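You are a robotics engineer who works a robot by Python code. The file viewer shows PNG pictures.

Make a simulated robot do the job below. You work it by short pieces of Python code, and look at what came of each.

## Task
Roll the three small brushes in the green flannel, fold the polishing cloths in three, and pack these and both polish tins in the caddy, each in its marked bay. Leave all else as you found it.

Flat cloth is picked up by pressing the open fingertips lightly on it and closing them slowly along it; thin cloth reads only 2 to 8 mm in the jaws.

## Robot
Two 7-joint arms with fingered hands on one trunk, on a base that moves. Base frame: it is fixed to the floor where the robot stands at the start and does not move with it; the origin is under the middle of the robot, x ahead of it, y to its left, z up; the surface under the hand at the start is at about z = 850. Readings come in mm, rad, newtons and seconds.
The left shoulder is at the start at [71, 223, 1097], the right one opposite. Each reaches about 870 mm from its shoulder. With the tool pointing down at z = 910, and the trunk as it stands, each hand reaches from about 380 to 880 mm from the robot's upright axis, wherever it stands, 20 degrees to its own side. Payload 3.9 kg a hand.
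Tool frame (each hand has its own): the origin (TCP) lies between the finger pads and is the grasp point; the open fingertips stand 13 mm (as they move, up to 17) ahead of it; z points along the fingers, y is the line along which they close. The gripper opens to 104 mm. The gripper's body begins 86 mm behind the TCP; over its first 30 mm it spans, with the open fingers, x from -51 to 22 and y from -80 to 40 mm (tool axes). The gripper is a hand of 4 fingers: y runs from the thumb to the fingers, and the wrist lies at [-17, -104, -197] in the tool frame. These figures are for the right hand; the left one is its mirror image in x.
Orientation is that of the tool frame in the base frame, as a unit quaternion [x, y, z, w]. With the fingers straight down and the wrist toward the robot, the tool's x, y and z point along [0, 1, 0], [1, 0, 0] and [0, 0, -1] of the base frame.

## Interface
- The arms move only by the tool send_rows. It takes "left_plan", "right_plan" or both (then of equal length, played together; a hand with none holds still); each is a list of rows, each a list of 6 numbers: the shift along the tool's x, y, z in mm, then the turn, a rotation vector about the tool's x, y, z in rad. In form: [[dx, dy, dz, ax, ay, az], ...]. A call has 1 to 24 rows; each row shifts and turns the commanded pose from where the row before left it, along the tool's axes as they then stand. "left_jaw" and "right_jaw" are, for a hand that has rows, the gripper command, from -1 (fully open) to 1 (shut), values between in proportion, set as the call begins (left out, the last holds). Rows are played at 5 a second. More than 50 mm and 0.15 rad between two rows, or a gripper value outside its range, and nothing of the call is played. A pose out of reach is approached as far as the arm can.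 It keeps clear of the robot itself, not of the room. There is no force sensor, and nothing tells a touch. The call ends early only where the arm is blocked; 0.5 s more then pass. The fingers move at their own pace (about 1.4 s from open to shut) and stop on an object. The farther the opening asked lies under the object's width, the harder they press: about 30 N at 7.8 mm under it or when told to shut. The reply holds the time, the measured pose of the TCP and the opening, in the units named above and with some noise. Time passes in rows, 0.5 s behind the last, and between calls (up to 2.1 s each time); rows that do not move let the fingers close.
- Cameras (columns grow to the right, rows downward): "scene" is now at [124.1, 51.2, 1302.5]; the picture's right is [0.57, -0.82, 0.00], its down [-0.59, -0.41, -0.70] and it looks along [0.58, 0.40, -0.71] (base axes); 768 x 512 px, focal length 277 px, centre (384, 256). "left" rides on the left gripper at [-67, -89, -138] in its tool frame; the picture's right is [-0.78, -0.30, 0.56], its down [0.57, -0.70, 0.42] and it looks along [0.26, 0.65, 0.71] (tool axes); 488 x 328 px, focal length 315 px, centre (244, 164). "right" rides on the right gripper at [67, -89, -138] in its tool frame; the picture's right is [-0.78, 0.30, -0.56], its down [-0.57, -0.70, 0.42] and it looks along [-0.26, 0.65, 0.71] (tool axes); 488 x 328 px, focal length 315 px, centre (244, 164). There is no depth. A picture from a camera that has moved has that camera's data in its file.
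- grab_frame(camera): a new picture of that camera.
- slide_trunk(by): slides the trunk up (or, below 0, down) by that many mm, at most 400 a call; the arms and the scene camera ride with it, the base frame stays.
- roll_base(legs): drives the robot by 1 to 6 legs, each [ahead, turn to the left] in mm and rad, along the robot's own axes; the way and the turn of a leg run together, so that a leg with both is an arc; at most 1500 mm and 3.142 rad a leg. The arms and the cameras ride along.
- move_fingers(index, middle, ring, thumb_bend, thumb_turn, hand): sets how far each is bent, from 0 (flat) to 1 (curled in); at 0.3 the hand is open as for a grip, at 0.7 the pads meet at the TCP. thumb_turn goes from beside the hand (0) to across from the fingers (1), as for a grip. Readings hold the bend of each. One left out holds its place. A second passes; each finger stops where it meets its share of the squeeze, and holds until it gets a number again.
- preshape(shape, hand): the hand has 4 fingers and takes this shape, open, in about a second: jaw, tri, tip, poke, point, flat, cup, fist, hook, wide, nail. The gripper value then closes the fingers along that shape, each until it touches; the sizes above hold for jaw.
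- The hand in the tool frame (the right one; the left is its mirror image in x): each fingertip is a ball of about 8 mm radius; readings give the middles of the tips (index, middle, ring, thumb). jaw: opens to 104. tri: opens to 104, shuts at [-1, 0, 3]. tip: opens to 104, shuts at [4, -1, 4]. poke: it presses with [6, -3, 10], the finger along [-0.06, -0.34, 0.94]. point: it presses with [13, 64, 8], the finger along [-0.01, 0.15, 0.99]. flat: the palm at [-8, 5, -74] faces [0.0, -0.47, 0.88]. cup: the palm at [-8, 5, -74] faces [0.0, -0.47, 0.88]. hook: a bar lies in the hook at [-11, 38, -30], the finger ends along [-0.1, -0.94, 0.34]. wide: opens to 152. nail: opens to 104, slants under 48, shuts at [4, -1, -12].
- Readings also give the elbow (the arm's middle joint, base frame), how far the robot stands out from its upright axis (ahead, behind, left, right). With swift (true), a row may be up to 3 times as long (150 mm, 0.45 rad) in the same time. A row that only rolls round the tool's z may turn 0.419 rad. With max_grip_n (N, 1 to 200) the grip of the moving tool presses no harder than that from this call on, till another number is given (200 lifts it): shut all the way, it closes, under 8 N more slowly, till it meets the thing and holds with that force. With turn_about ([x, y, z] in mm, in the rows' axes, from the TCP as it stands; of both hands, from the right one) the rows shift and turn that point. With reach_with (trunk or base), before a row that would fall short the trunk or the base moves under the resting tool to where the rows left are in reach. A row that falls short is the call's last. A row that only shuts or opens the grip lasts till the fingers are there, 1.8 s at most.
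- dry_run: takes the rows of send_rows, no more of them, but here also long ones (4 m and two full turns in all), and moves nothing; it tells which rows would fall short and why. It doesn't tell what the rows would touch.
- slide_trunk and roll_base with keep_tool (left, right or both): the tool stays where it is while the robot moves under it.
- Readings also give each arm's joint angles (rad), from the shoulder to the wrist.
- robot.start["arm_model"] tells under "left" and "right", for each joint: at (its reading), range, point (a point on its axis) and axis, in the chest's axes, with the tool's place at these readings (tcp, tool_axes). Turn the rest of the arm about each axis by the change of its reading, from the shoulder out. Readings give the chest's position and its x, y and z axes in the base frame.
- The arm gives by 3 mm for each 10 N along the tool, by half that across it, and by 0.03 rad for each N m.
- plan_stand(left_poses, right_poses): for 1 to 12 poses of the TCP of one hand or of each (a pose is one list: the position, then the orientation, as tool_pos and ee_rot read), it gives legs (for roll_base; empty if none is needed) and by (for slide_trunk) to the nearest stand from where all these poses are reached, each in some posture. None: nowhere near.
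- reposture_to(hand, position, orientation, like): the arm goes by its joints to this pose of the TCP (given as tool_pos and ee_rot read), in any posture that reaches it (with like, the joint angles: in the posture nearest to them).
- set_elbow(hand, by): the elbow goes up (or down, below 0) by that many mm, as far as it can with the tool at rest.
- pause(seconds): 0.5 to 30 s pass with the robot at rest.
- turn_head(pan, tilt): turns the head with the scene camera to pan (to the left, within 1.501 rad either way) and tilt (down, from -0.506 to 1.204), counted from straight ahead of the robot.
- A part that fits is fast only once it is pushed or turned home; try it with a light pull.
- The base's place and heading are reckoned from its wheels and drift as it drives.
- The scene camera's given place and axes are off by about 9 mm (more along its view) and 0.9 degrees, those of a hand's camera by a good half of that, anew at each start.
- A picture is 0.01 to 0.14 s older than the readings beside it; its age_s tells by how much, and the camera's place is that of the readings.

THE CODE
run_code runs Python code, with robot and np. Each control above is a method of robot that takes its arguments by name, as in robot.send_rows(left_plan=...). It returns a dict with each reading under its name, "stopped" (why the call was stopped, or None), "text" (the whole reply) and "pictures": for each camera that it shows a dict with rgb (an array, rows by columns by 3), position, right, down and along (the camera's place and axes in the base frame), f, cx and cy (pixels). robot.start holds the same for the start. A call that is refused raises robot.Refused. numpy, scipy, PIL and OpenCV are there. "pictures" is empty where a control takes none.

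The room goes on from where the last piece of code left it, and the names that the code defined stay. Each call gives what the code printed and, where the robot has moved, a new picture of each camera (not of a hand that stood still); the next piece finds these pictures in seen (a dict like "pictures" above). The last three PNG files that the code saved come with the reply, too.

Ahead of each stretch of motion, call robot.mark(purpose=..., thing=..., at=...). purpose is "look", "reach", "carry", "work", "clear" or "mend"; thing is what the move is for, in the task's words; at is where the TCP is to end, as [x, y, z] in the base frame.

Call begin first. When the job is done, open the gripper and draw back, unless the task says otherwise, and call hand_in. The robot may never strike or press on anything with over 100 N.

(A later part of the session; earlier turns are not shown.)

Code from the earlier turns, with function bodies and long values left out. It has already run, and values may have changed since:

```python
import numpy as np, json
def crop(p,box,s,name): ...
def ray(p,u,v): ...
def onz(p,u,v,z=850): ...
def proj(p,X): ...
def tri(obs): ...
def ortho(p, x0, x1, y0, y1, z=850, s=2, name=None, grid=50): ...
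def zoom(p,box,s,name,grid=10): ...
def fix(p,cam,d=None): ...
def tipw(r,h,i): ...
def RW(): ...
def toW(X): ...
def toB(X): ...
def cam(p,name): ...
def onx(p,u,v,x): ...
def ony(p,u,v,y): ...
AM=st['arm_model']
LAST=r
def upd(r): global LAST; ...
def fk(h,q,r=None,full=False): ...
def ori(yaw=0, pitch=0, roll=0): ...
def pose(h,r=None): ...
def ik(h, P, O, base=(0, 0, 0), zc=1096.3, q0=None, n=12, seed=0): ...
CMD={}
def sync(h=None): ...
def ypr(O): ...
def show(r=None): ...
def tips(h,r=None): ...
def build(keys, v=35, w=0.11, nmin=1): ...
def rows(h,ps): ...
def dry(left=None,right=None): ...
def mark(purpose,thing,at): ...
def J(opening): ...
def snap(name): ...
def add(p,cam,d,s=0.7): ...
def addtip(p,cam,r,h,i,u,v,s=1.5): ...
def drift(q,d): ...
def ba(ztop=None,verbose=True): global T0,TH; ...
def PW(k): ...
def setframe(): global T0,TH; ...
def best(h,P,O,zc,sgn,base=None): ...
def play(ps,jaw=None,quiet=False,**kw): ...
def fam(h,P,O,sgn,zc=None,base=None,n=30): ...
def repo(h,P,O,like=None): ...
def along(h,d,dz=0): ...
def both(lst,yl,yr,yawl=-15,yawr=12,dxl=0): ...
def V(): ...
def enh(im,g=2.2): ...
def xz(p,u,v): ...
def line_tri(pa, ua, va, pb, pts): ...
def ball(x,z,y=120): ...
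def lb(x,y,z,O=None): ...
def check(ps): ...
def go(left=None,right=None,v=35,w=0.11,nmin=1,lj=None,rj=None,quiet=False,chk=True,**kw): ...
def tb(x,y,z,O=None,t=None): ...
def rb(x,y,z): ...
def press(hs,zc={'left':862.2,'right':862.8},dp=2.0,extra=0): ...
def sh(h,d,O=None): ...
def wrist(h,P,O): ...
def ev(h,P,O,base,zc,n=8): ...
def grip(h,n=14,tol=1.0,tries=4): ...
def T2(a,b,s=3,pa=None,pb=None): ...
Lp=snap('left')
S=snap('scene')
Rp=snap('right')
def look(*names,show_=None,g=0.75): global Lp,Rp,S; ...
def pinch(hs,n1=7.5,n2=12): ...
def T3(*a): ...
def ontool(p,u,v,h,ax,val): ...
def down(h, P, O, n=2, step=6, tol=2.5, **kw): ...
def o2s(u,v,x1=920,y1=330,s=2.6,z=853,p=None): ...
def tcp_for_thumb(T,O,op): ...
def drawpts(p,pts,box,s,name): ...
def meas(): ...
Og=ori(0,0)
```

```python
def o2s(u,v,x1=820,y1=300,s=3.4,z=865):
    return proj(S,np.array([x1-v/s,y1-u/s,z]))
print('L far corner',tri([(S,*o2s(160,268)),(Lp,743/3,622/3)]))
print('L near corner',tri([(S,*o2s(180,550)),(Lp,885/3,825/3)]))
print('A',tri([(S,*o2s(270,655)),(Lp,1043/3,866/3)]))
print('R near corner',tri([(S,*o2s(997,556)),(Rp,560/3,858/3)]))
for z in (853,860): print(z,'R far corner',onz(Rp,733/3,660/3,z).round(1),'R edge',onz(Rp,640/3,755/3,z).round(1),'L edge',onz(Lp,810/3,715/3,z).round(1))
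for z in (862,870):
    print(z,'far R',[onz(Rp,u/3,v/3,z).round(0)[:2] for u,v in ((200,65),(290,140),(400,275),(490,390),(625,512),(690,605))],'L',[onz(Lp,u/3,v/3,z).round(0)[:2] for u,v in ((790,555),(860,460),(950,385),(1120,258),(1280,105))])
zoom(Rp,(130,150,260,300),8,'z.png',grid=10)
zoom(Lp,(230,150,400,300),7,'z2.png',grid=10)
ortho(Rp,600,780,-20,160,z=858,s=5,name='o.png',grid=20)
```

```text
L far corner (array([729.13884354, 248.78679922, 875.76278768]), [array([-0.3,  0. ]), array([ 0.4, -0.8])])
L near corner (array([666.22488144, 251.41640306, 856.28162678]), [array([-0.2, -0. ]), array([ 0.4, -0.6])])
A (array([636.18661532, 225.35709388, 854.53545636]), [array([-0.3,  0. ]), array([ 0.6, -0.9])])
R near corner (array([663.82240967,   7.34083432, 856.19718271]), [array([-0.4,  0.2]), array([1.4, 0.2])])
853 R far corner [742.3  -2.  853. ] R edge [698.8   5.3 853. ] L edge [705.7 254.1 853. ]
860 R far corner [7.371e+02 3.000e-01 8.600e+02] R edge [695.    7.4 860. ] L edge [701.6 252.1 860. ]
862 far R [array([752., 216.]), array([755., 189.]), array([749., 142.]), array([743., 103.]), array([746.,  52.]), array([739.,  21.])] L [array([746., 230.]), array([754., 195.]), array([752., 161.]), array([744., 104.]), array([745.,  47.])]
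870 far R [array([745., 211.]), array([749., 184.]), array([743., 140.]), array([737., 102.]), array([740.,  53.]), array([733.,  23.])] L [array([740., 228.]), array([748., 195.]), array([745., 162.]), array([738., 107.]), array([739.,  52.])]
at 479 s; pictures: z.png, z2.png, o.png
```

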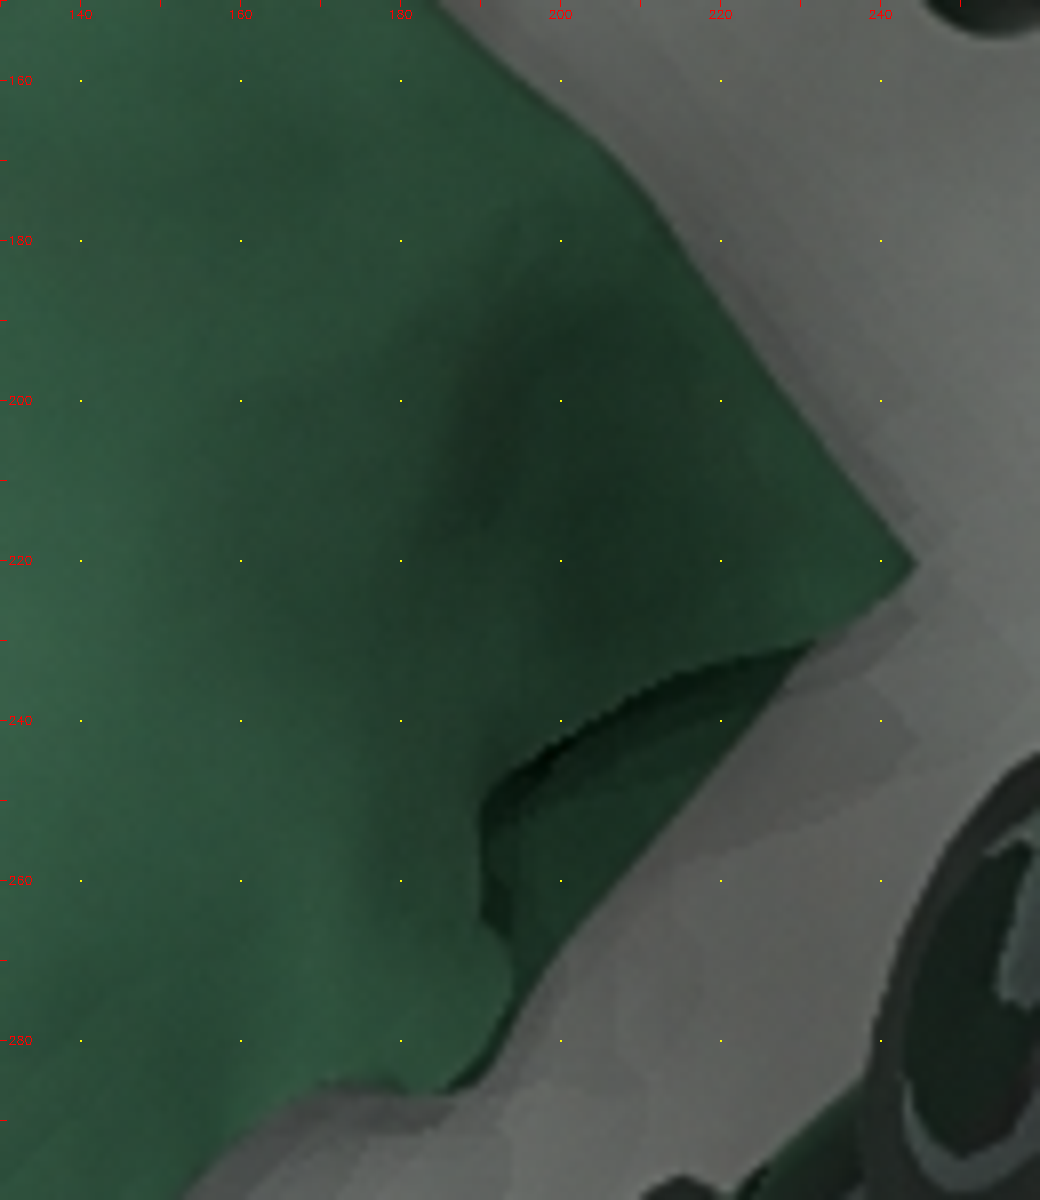

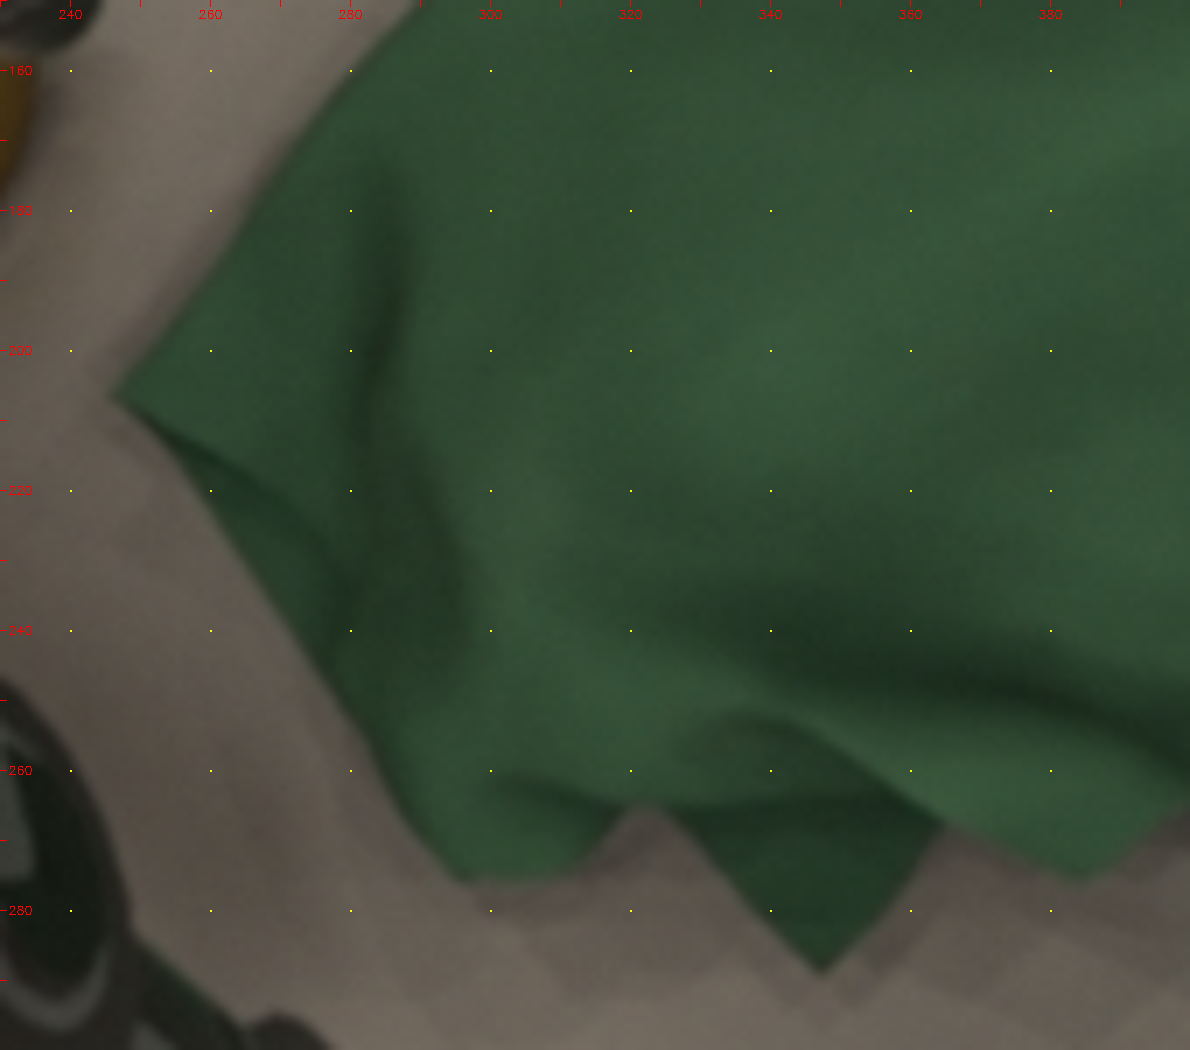

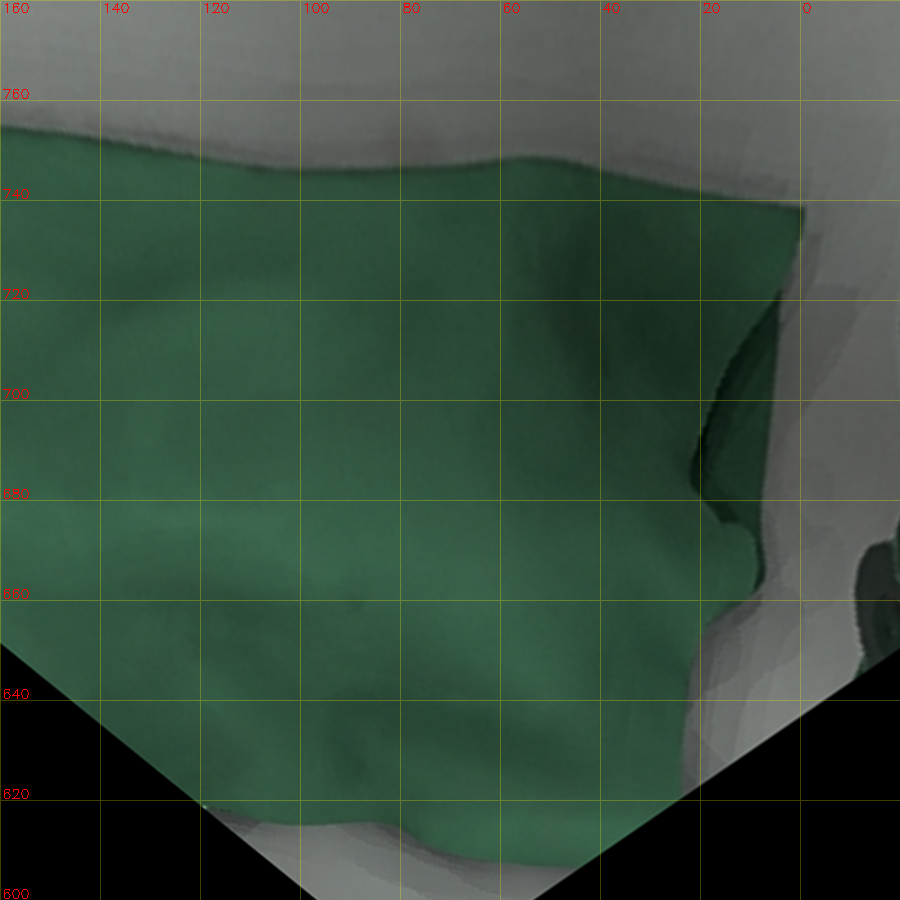

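```python
for base in ((49,-9,1.08),(70,130,1.0),(75,220,0.9),(80,300,0.85),(80,380,0.75)):
    print(base)
    for P in ((527,640,965),(527,597,880)):
        print('  L',P,ev('left',P,ori(60,12),base,1177,n=5))
    for P in ((711,640,965),(711,597,880)):
        print('  R',P,ev('right',P,ori(80,12),base,1177,n=5))
print(np.array(AM['left']['range']).round(2).tolist())
```

```text
(49, -9, 1.08)
  L (527, 640, 965) NO
  L (527, 597, 880) m=0.17 q=[1.4, -0.2, -1.3, 0.3, 0.6, -0.8, 1.2] e=[143.0, 305.0, 1106.0]
  R (711, 640, 965) NO
  R (711, 597, 880) NO
(70, 130, 1.0)
  L (527, 640, 965) m=0.49 q=[1.1, 0.1, -0.9, 1.3, 0.1, -1.4, 1.2] e=[105.0, 509.0, 1046.0]
  L (527, 597, 880) m=0.41 q=[0.9, 0.0, -1.0, 1.2, -0.1, -1.4, 1.3] e=[97.0, 475.0, 1002.0]
  R (711, 640, 965) m=1.05 q=[0.9, 0.7, -0.5, 1.2, 1.0, -1.0, -0.0] e=[550.0, 185.0, 1072.0]
  R (711, 597, 880) m=1.17 q=[0.7, 0.8, -0.5, 1.3, 1.0, -0.8, -0.1] e=[546.0, 138.0, 1036.0]
(75, 220, 0.9)
  L (527, 640, 965) m=0.34 q=[0.9, 0.1, -1.0, 1.5, 0.0, -1.7, 1.3] e=[122.0, 593.0, 1016.0]
  L (527, 597, 880) m=0.43 q=[0.8, 0.0, -1.0, 1.5, -0.2, -1.6, 1.4] e=[110.0, 552.0, 974.0]
  R (711, 640, 965) m=0.99 q=[0.7, 0.8, -0.5, 1.5, 1.0, -1.0, 0.0] e=[559.0, 185.0, 1055.0]
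  R (711, 597, 880) m=0.93 q=[0.5, 0.9, -0.5, 1.6, 1.0, -0.8, -0.0] e=[547.0, 138.0, 1029.0]
(80, 300, 0.85)
  L (527, 640, 965) m=0.17 q=[0.9, 0.1, -1.0, 1.7, -0.1, -1.8, 1.4] e=[147.0, 651.0, 1001.0]
  L (527, 597, 880) m=0.28 q=[0.7, -0.0, -1.1, 1.5, -0.2, -1.7, 1.4] e=[130.0, 606.0, 961.0]
  R (711, 640, 965) m=0.77 q=[0.6, 0.9, -0.4, 1.7, 1.1, -1.0, 0.0] e=[559.0, 185.0, 1052.0]
  R (711, 597, 880) m=0.74 q=[0.4, 1.0, -0.4, 1.8, 1.1, -0.8, -0.1] e=[542.0, 140.0, 1036.0]
(80, 380, 0.75)
  L (527, 640, 965) NO
  L (527, 597, 880) m=0.14 q=[0.7, -0.1, -1.2, 1.6, -0.3, -1.9, 1.5] e=[159.0, 657.0, 953.0]
  R (711, 640, 965) m=0.66 q=[0.5, 1.0, -0.3, 1.9, 1.2, -1.0, -0.1] e=[540.0, 194.0, 1054.0]
  R (711, 597, 880) m=0.66 q=[0.3, 1.1, -0.4, 1.9, 1.2, -0.8, -0.2] e=[518.0, 153.0, 1044.0]
[[-1.15, 2.97], [-0.4, 2.57], [-2.57, 2.57], [0.03, 2.51], [-2.86, 2.86], [-2.01, 2.01], [-3.0, 3.0]]
at 479 s; pictures: none, as the robot has not moved
```

```python
print('ridge R',[onz(Rp,u/3,v/3,883).round(1) for u,v in ((90,340),(190,450),(280,570))],'L',[onz(Lp,u/3,v/3,883).round(1) for u,v in ((1020,610),(1150,510),(1280,425),(1420,370))])
OL=ori(-4,4); OR=ori(4,4)
PL=np.array([679,228.5,867.5]); PR=np.array([677,36,867.5])
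mark('reach','ends of the rolled green flannel',PL)
go(left=[(PL+[-1,3,50],ori(-7,2)),(PL+[0,0,24],OL)],right=[(PR+[0,-5,50],ori(8,2)),(PR+[0,0,24],OR)],lj=J(46),rj=J(47),v=14)
def down2(PL,OL,PR,OR,steps=(16,10,5,0),tol=2.5):
    e0={h:pose(h)[0]-CMD[h][0] for h in ('left','right')}
    for dz in steps:
        go(left=[(np.array(PL)-e0['left']+[0,0,dz],OL)],right=[(np.array(PR)-e0['right']+[0,0,dz],OR)],v=8,quiet=True)
        e=[(pose(h)[0]-CMD[h][0]-e0[h])[2] for h in ('left','right')]
        print(dz,np.round(e,1))
        if max(e)>tol: break
down2(PL,OL,PR,OR)
print(tips('left').round(1)); print(tips('right').round(1))
look('left','right')
```

```text
ridge R [array([665.6, 155.4, 883. ]), array([663., 127., 883.]), array([657.5,  97.7, 883. ])] L [array([672.6, 190.1, 883. ]), array([670.3, 154.5, 883. ]), array([665.7, 123.8, 883. ]), array([655.2,  99.6, 883. ])]
left [679.1 229.  891.1] ypr [-3.9  3.9  0.1] err [ 0.1  0.5 -0.4] open 45.5 tri bend [0.52, 0.52, 0.96, 0.55, 1.0] 
    q [ 0.64  0.78 -0.72  1.78  0.56 -1.14  0.72] elb [ 256.  413. 1022.]
right [676.6  38.9 889.7] ypr [ 4.2  3.6 -0. ] err [-0.4  2.9 -1.8] open 47.3 jaw bend [0.52, 0.51, 0.52, 0.51, 1.0] 
    q [ 0.77  0.51 -0.92  1.73  0.28 -1.44  1.16] elb [ 383. -278. 1009.]
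t 481.0 base [49. -9.] 0.127 chest z 1177.3
16 [-0.7  0.8]
10 [-1.3  0.9]
5 [-0.1 -0.6]
0 [1.2 0.7]
[[710.4 217.8 866.9]
 [711.1 238.3 867.5]
 [670.7 260.  922.5]
 [648.3 231.2 863.6]]
[[709.6  45.8 866.3]
 [712.4  26.1 865.6]
 [712.3   4.7 869.1]
 [646.5  31.3 863.3]]
at 484 s; pictures: scene, right, left, l.png, r.png
```

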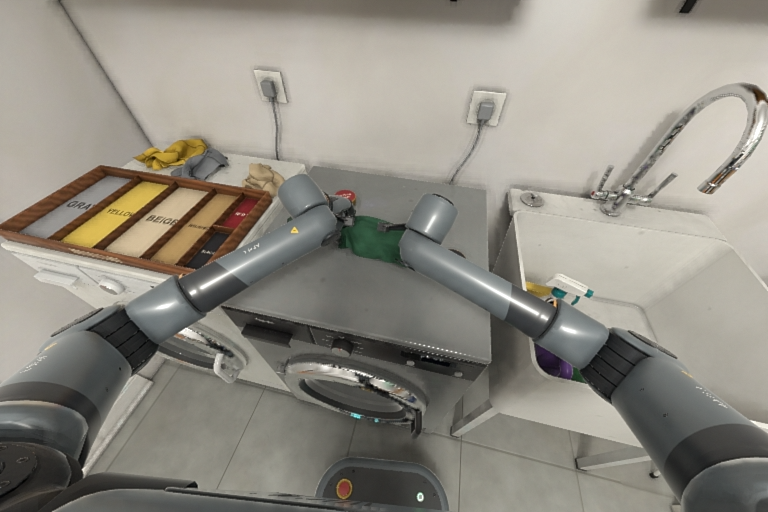

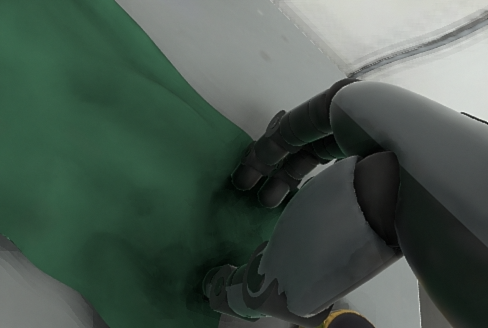

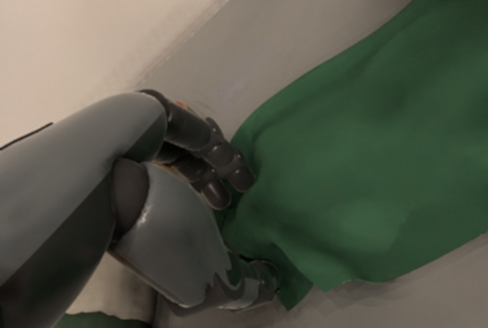

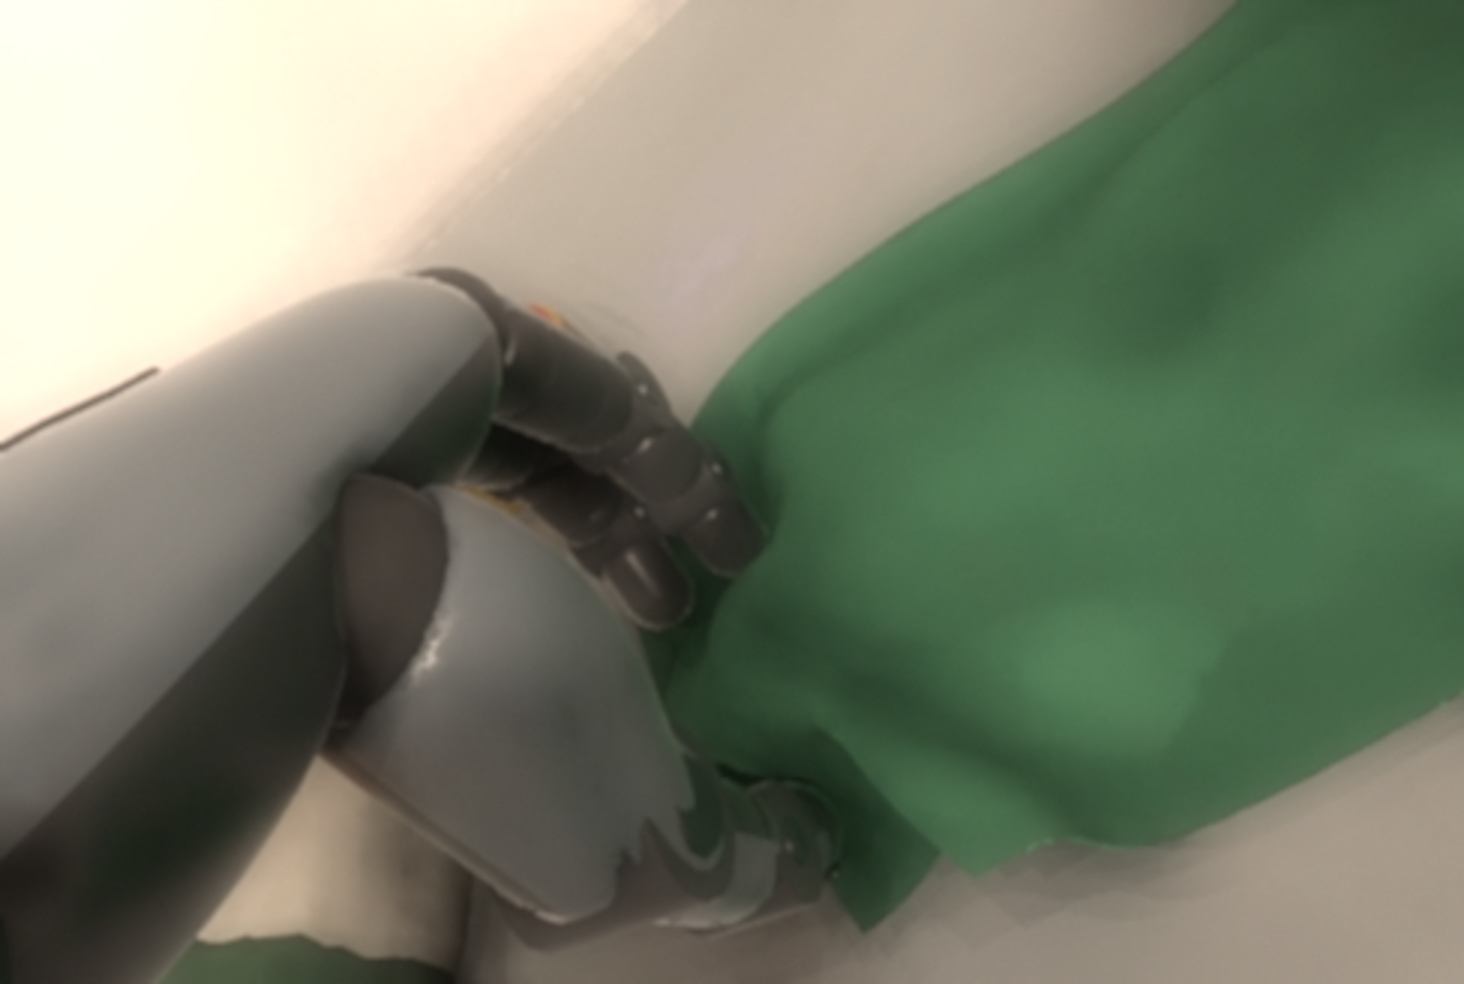

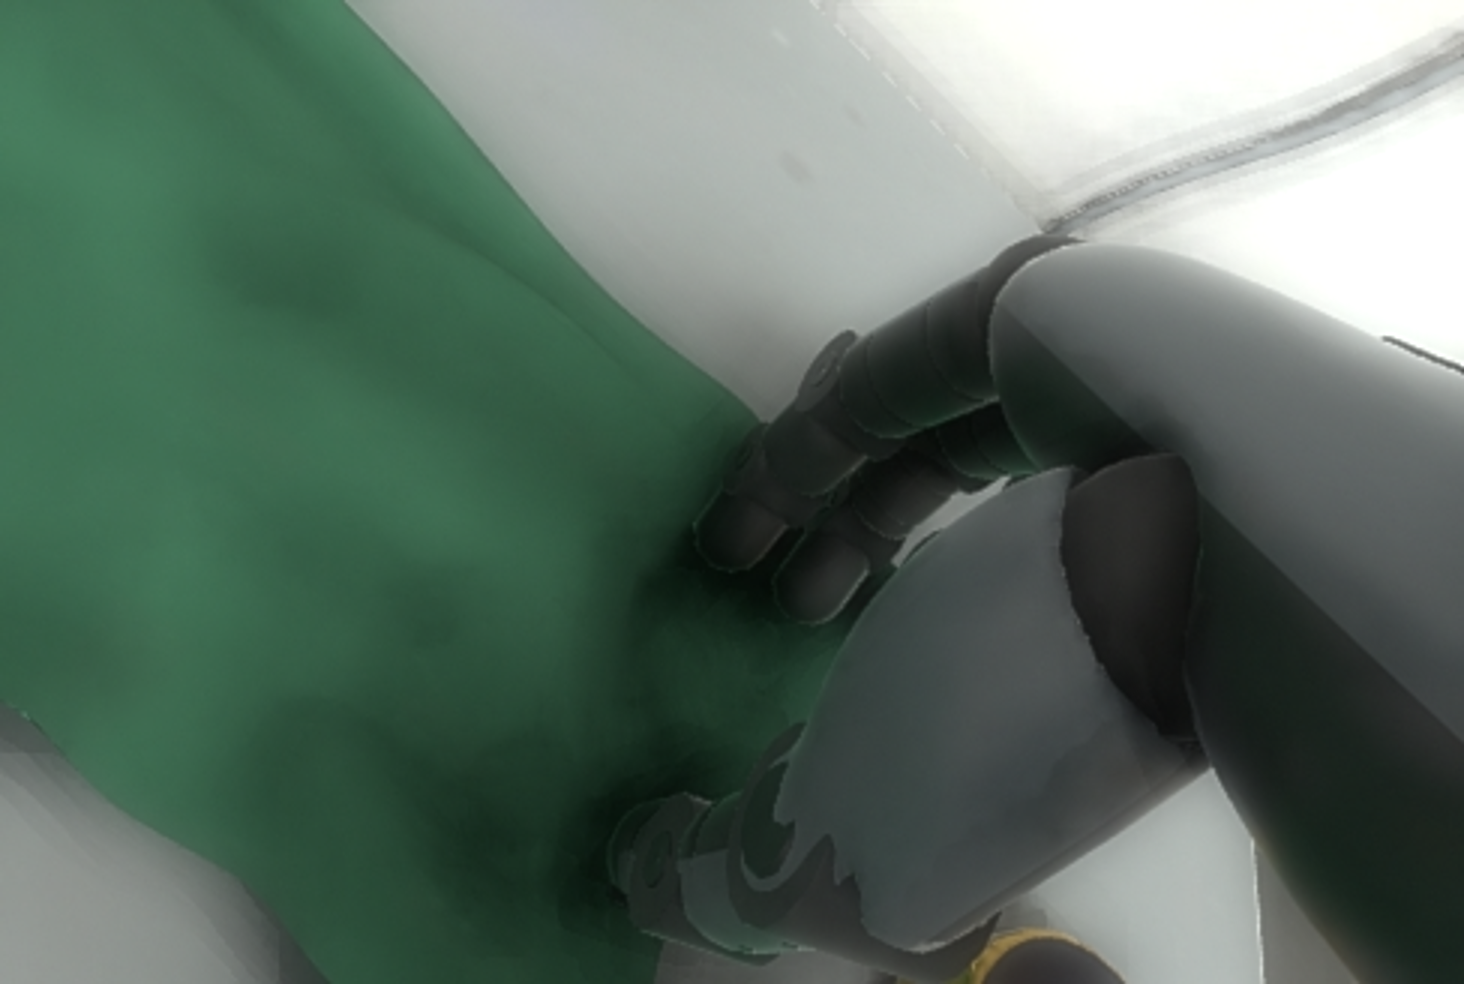

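```python
go(left=[(CMD['left'][0]+[0,0,-1],OL)],right=[(CMD['right'][0]+[0,3,-1],OR)],lj=1,rj=1,max_grip_n=7.5,nmin=8,quiet=True)
print(LAST['left_opening'],LAST['right_opening'])
for i in range(2):
    go(left=[CMD['left']],right=[CMD['right']],lj=1,rj=1,max_grip_n=16,quiet=True)
    print(LAST['left_opening'],LAST['right_opening'])
    if max(LAST['left_opening'],LAST['right_opening'])<3: break
show();print(tips('left').round(1)); print(tips('right').round(1))
look('left','right')
```

```text
0.0 0.0
0.0 0.0
left [679.6 227.9 866.5] ypr [-3.9  3.9  0.2] err [ 0.7 -0.1 -0.4] open 0.0 tri bend [0.7, 0.71, 1.0, 0.69, 1.0] 
    q [ 0.62  0.75 -0.74  1.74  0.52 -1.09  0.72] elb [ 253.  409. 1018.]
right [676.9  36.9 867.7] ypr [ 4.3  3.7 -0.1] err [-0.4  0.8 -0.6] open 0.0 jaw bend [0.7, 0.7, 0.72, 0.7, 1.0] 
    q [ 0.74  0.5  -0.94  1.69  0.24 -1.39  1.17] elb [ 379. -280. 1003.]
t 486.7 base [49. -9.] 0.127 chest z 1177.3
[[682.  221.2 862.7]
 [681.6 239.2 862.4]
 [670.6 257.5 926.6]
 [668.9 229.6 863.4]]
[[680.1  43.7 863.7]
 [682.9  26.1 861.5]
 [680.3   8.1 866.5]
 [665.1  34.7 861.5]]
at 487 s; pictures: scene, right, left, l.png, r.png
```

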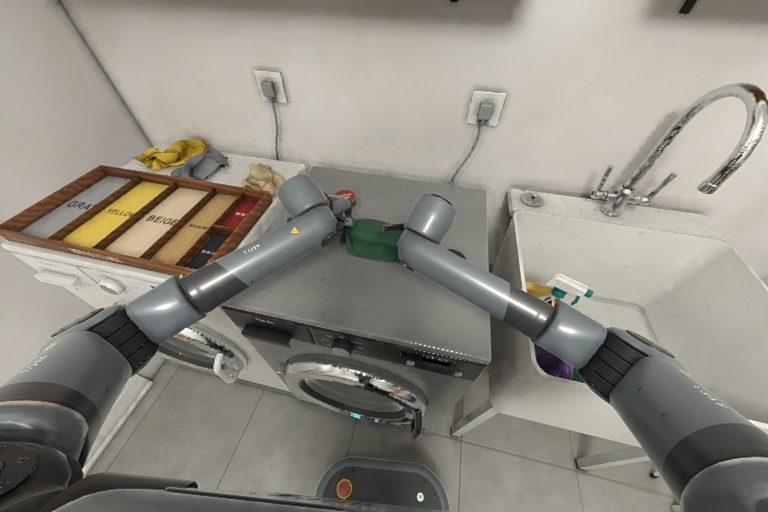

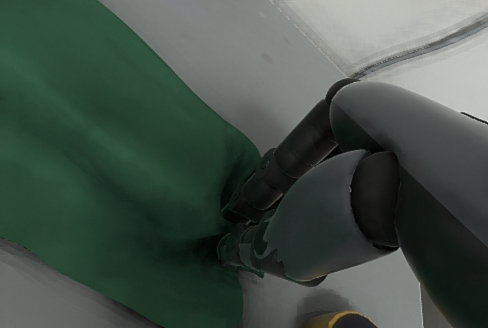

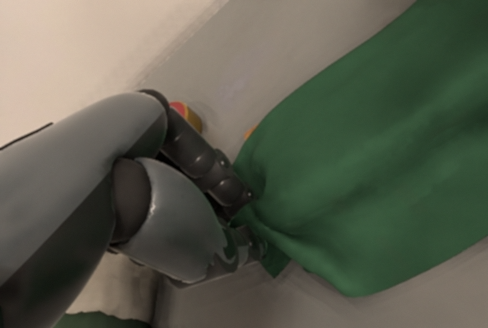

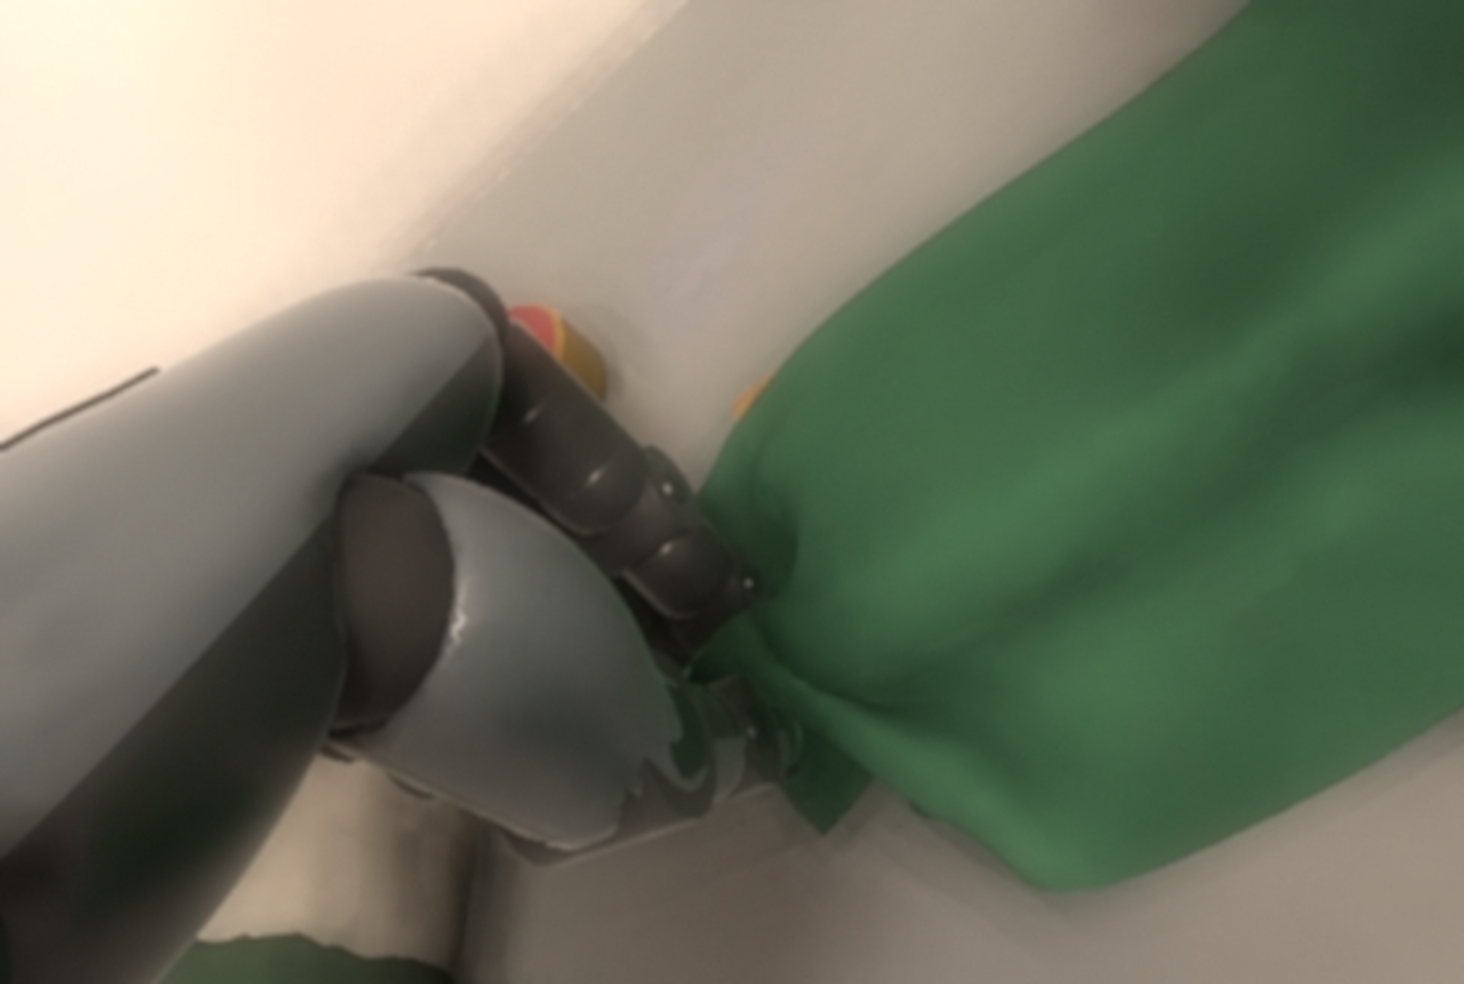

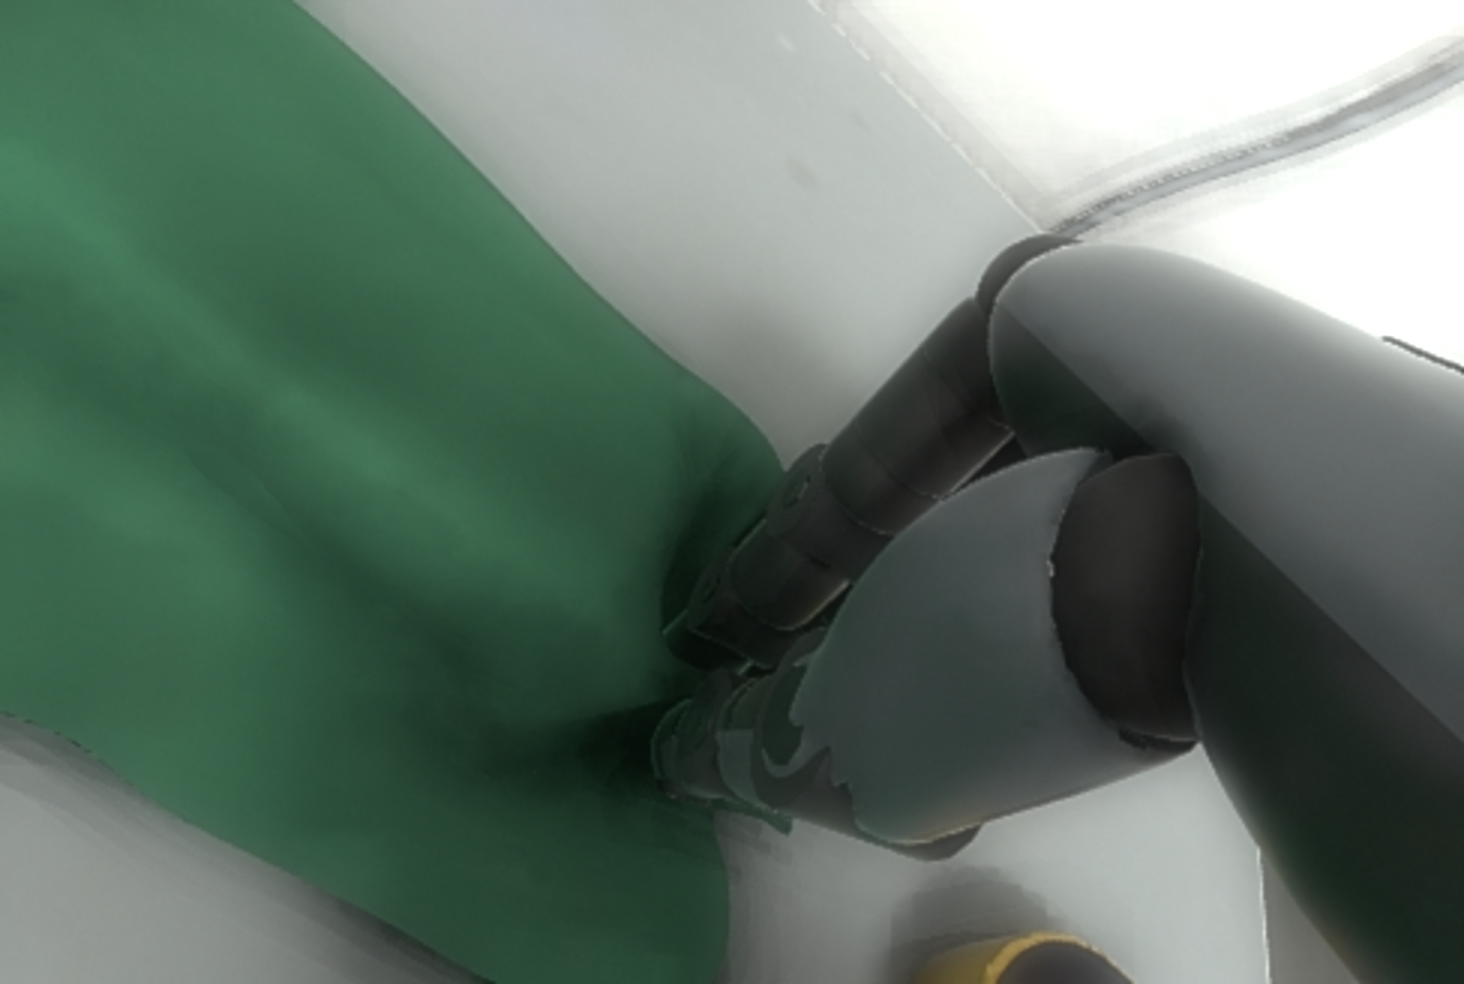

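```python
zoom(Lp,(220,95,300,175),12,'z.png',grid=10)
for z in (858,864,870): print(z,onz(Lp,735/3,408/3,z).round(1),onz(Lp,768/3,380/3,z).round(1),onz(Lp,750/3,402/3,z).round(1))
look('scene','left')
zoom(S,(330,205,430,275),11,'z2.png',grid=10)
zoom(Lp,(220,95,300,175),12,'z3.png',grid=10)
```

```text
858 [753.6 205.4 858. ] [753.8 194.6 858. ] [751.6 201.3 858. ]
864 [746.2 203.9 864. ] [746.4 193.5 864. ] [744.4 199.9 864. ]
870 [738.9 202.3 870. ] [739.1 192.4 870. ] [737.1 198.5 870. ]
at 487 s; pictures: l.png, z2.png, z3.png
```

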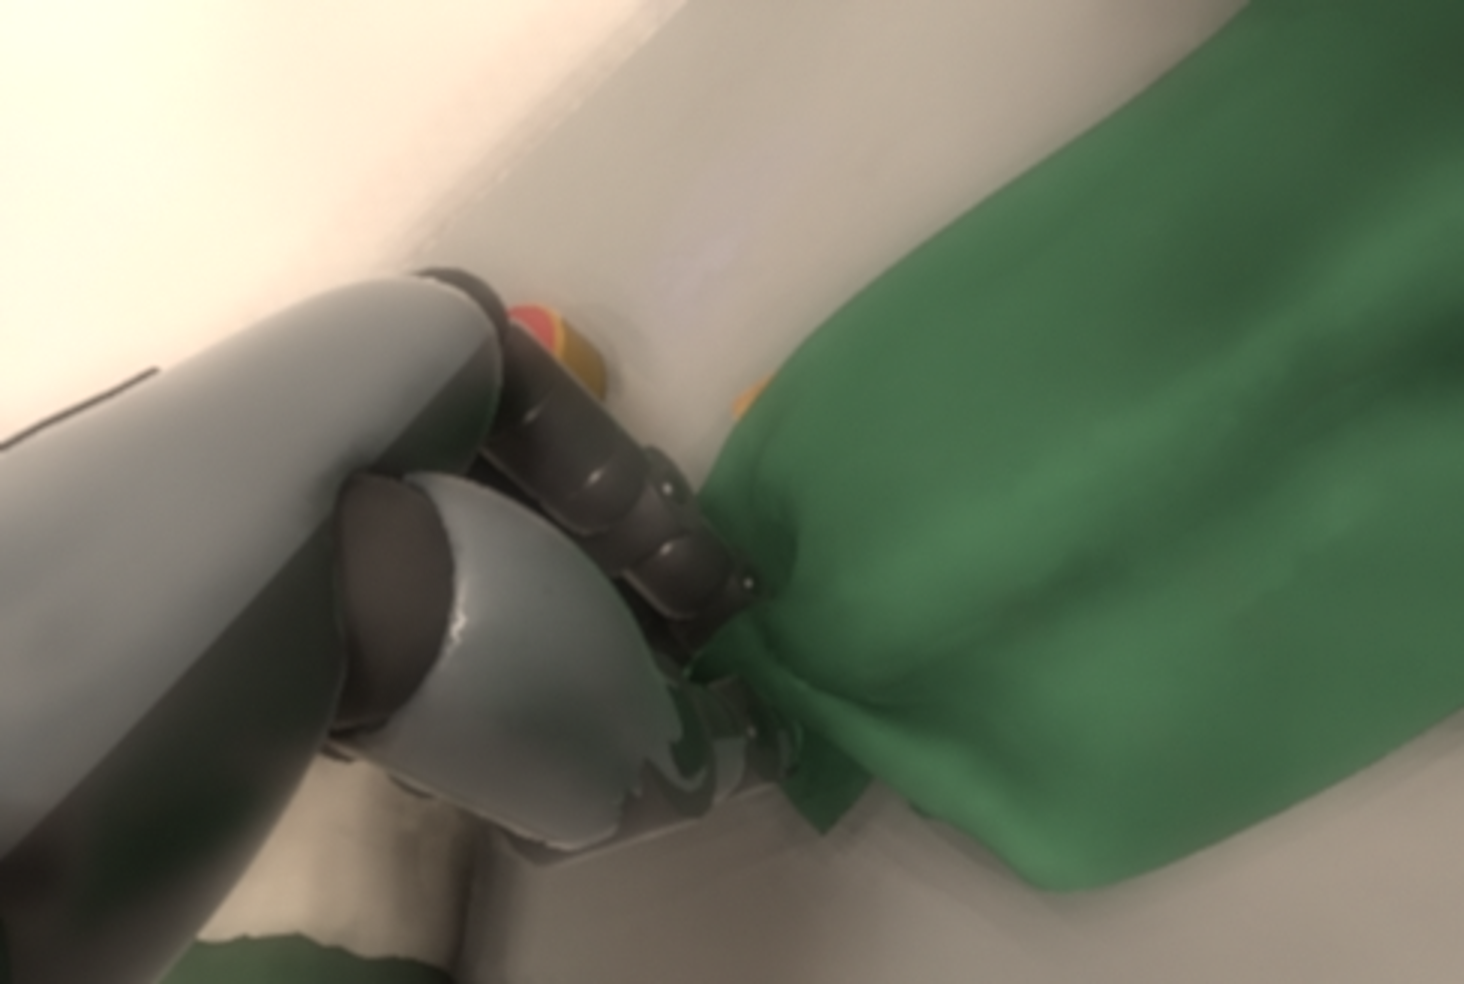

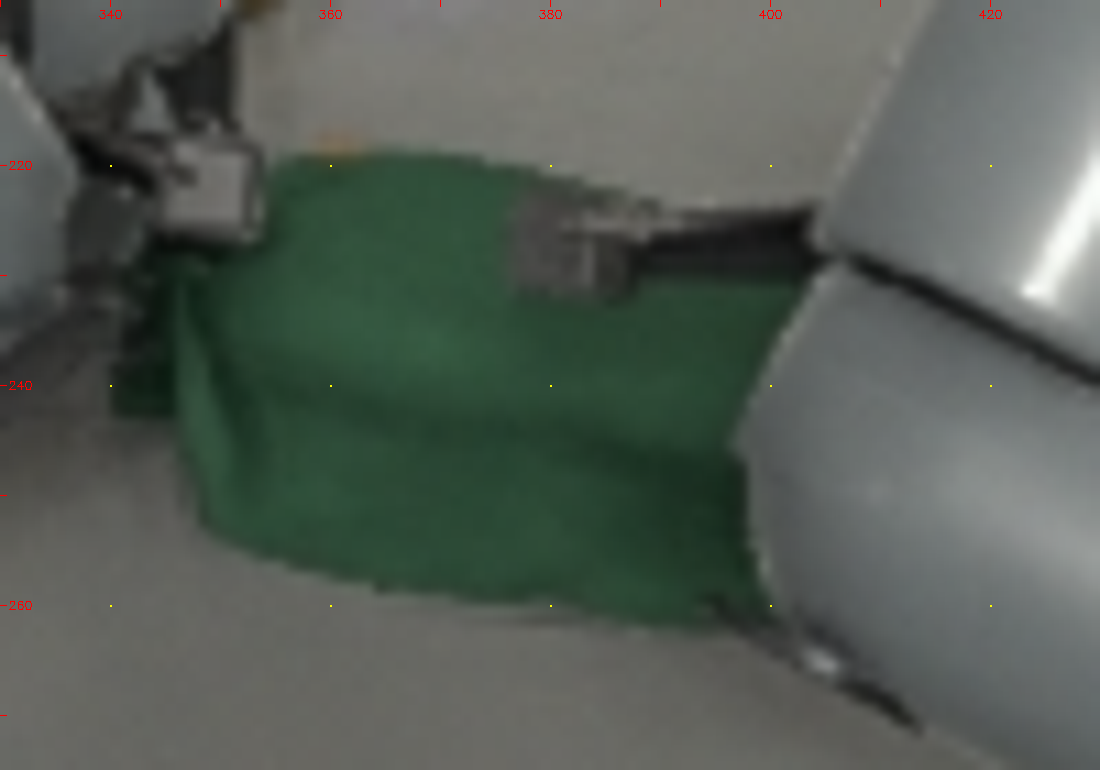

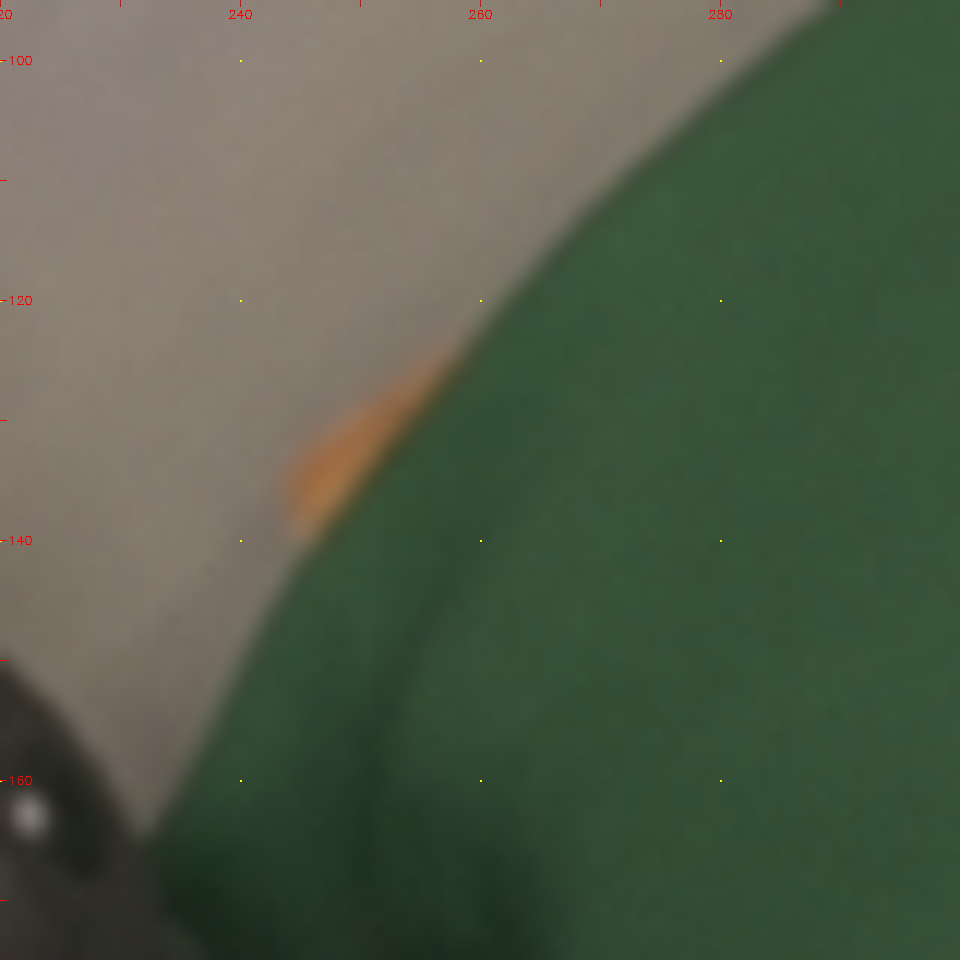

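```python
mark('mend','left end of the rolled green flannel',CMD['left'][0]+[6,0,0])
go(left=[(CMD['left'][0]+[7,0,0],OL)],lj=J(40),nmin=3,quiet=True)
print(tips('left').round(1))
look('left')
```

```text
[[713.6 218.5 863.6]
 [714.8 237.8 864.1]
 [677.9 259.1 919.5]
 [657.1 230.6 860.7]]
at 488 s; pictures: scene, left, l.png
```

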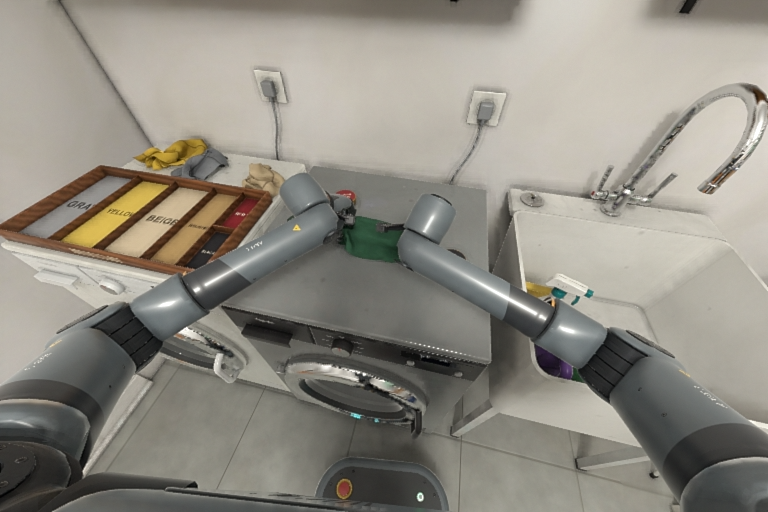

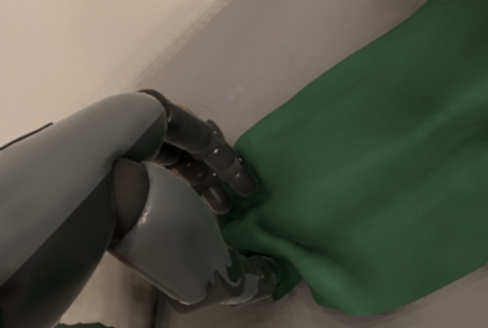

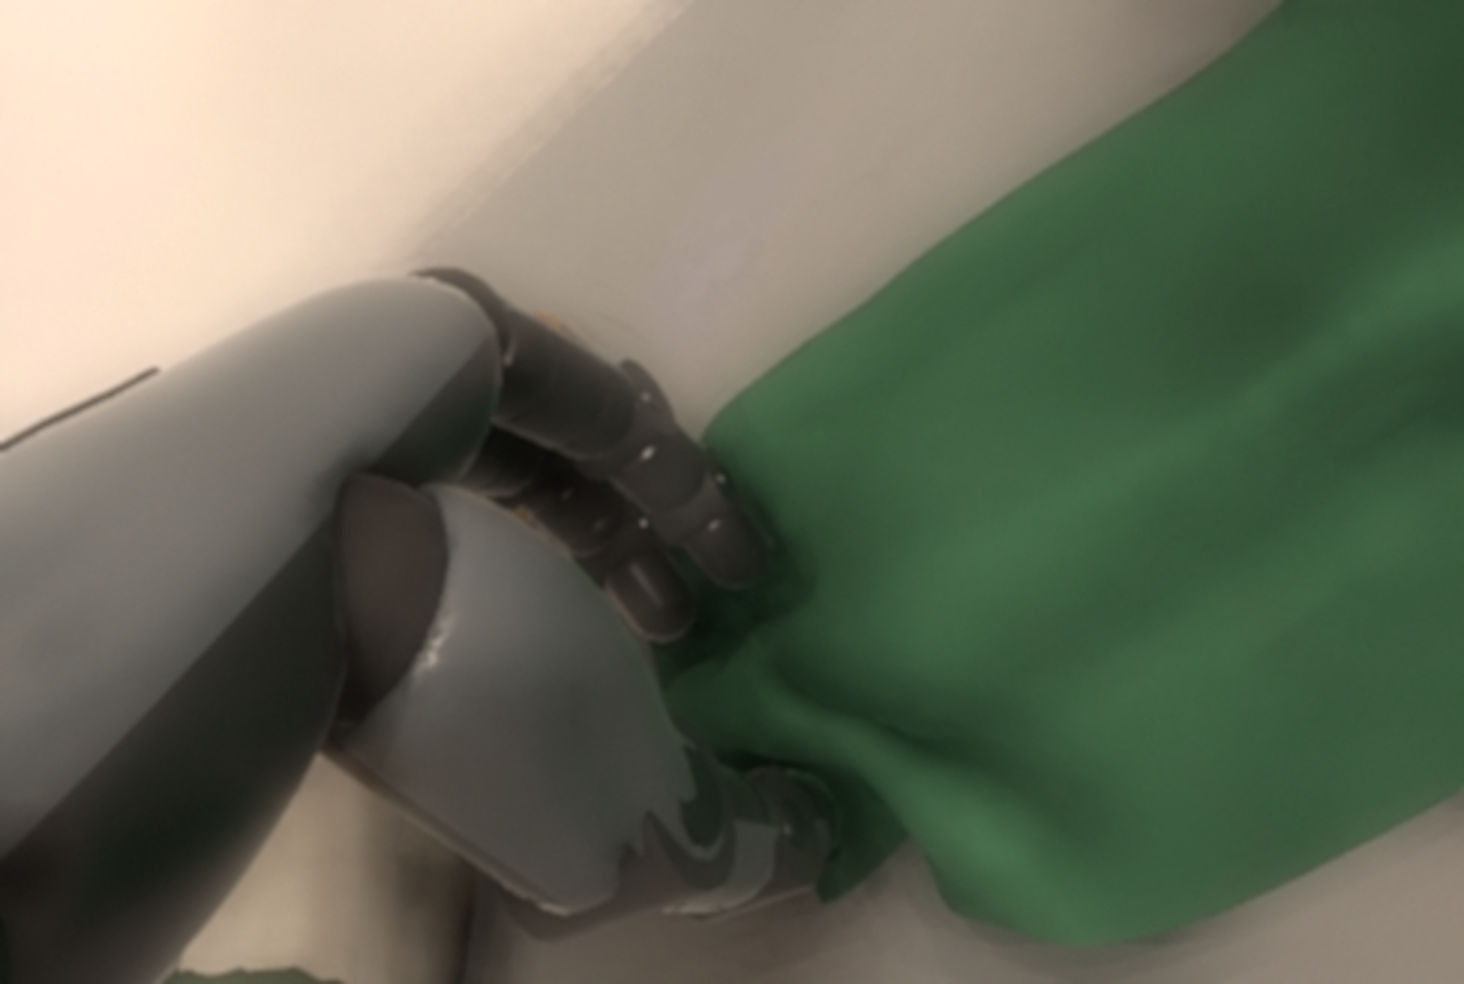

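```python
P=CMD['left'][0]
go(left=[(P+[-1,1,5],OL)],v=6,quiet=True)
go(left=[(P+[-5,1,4.5],OL)],lj=1,max_grip_n=7.5,nmin=7,quiet=True)
print(LAST['left_opening'])
go(left=[CMD['left']],lj=1,max_grip_n=16,quiet=True)
print(LAST['left_opening'],tips('left').round(1))
look('left','right')
```

```text
0.1
0.1 [[685.7 223.5 868.2]
 [686.3 240.7 868.7]
 [674.4 260.4 934.5]
 [672.9 232.  868.4]]
at 492 s; pictures: scene, left, l.png, r.png
```

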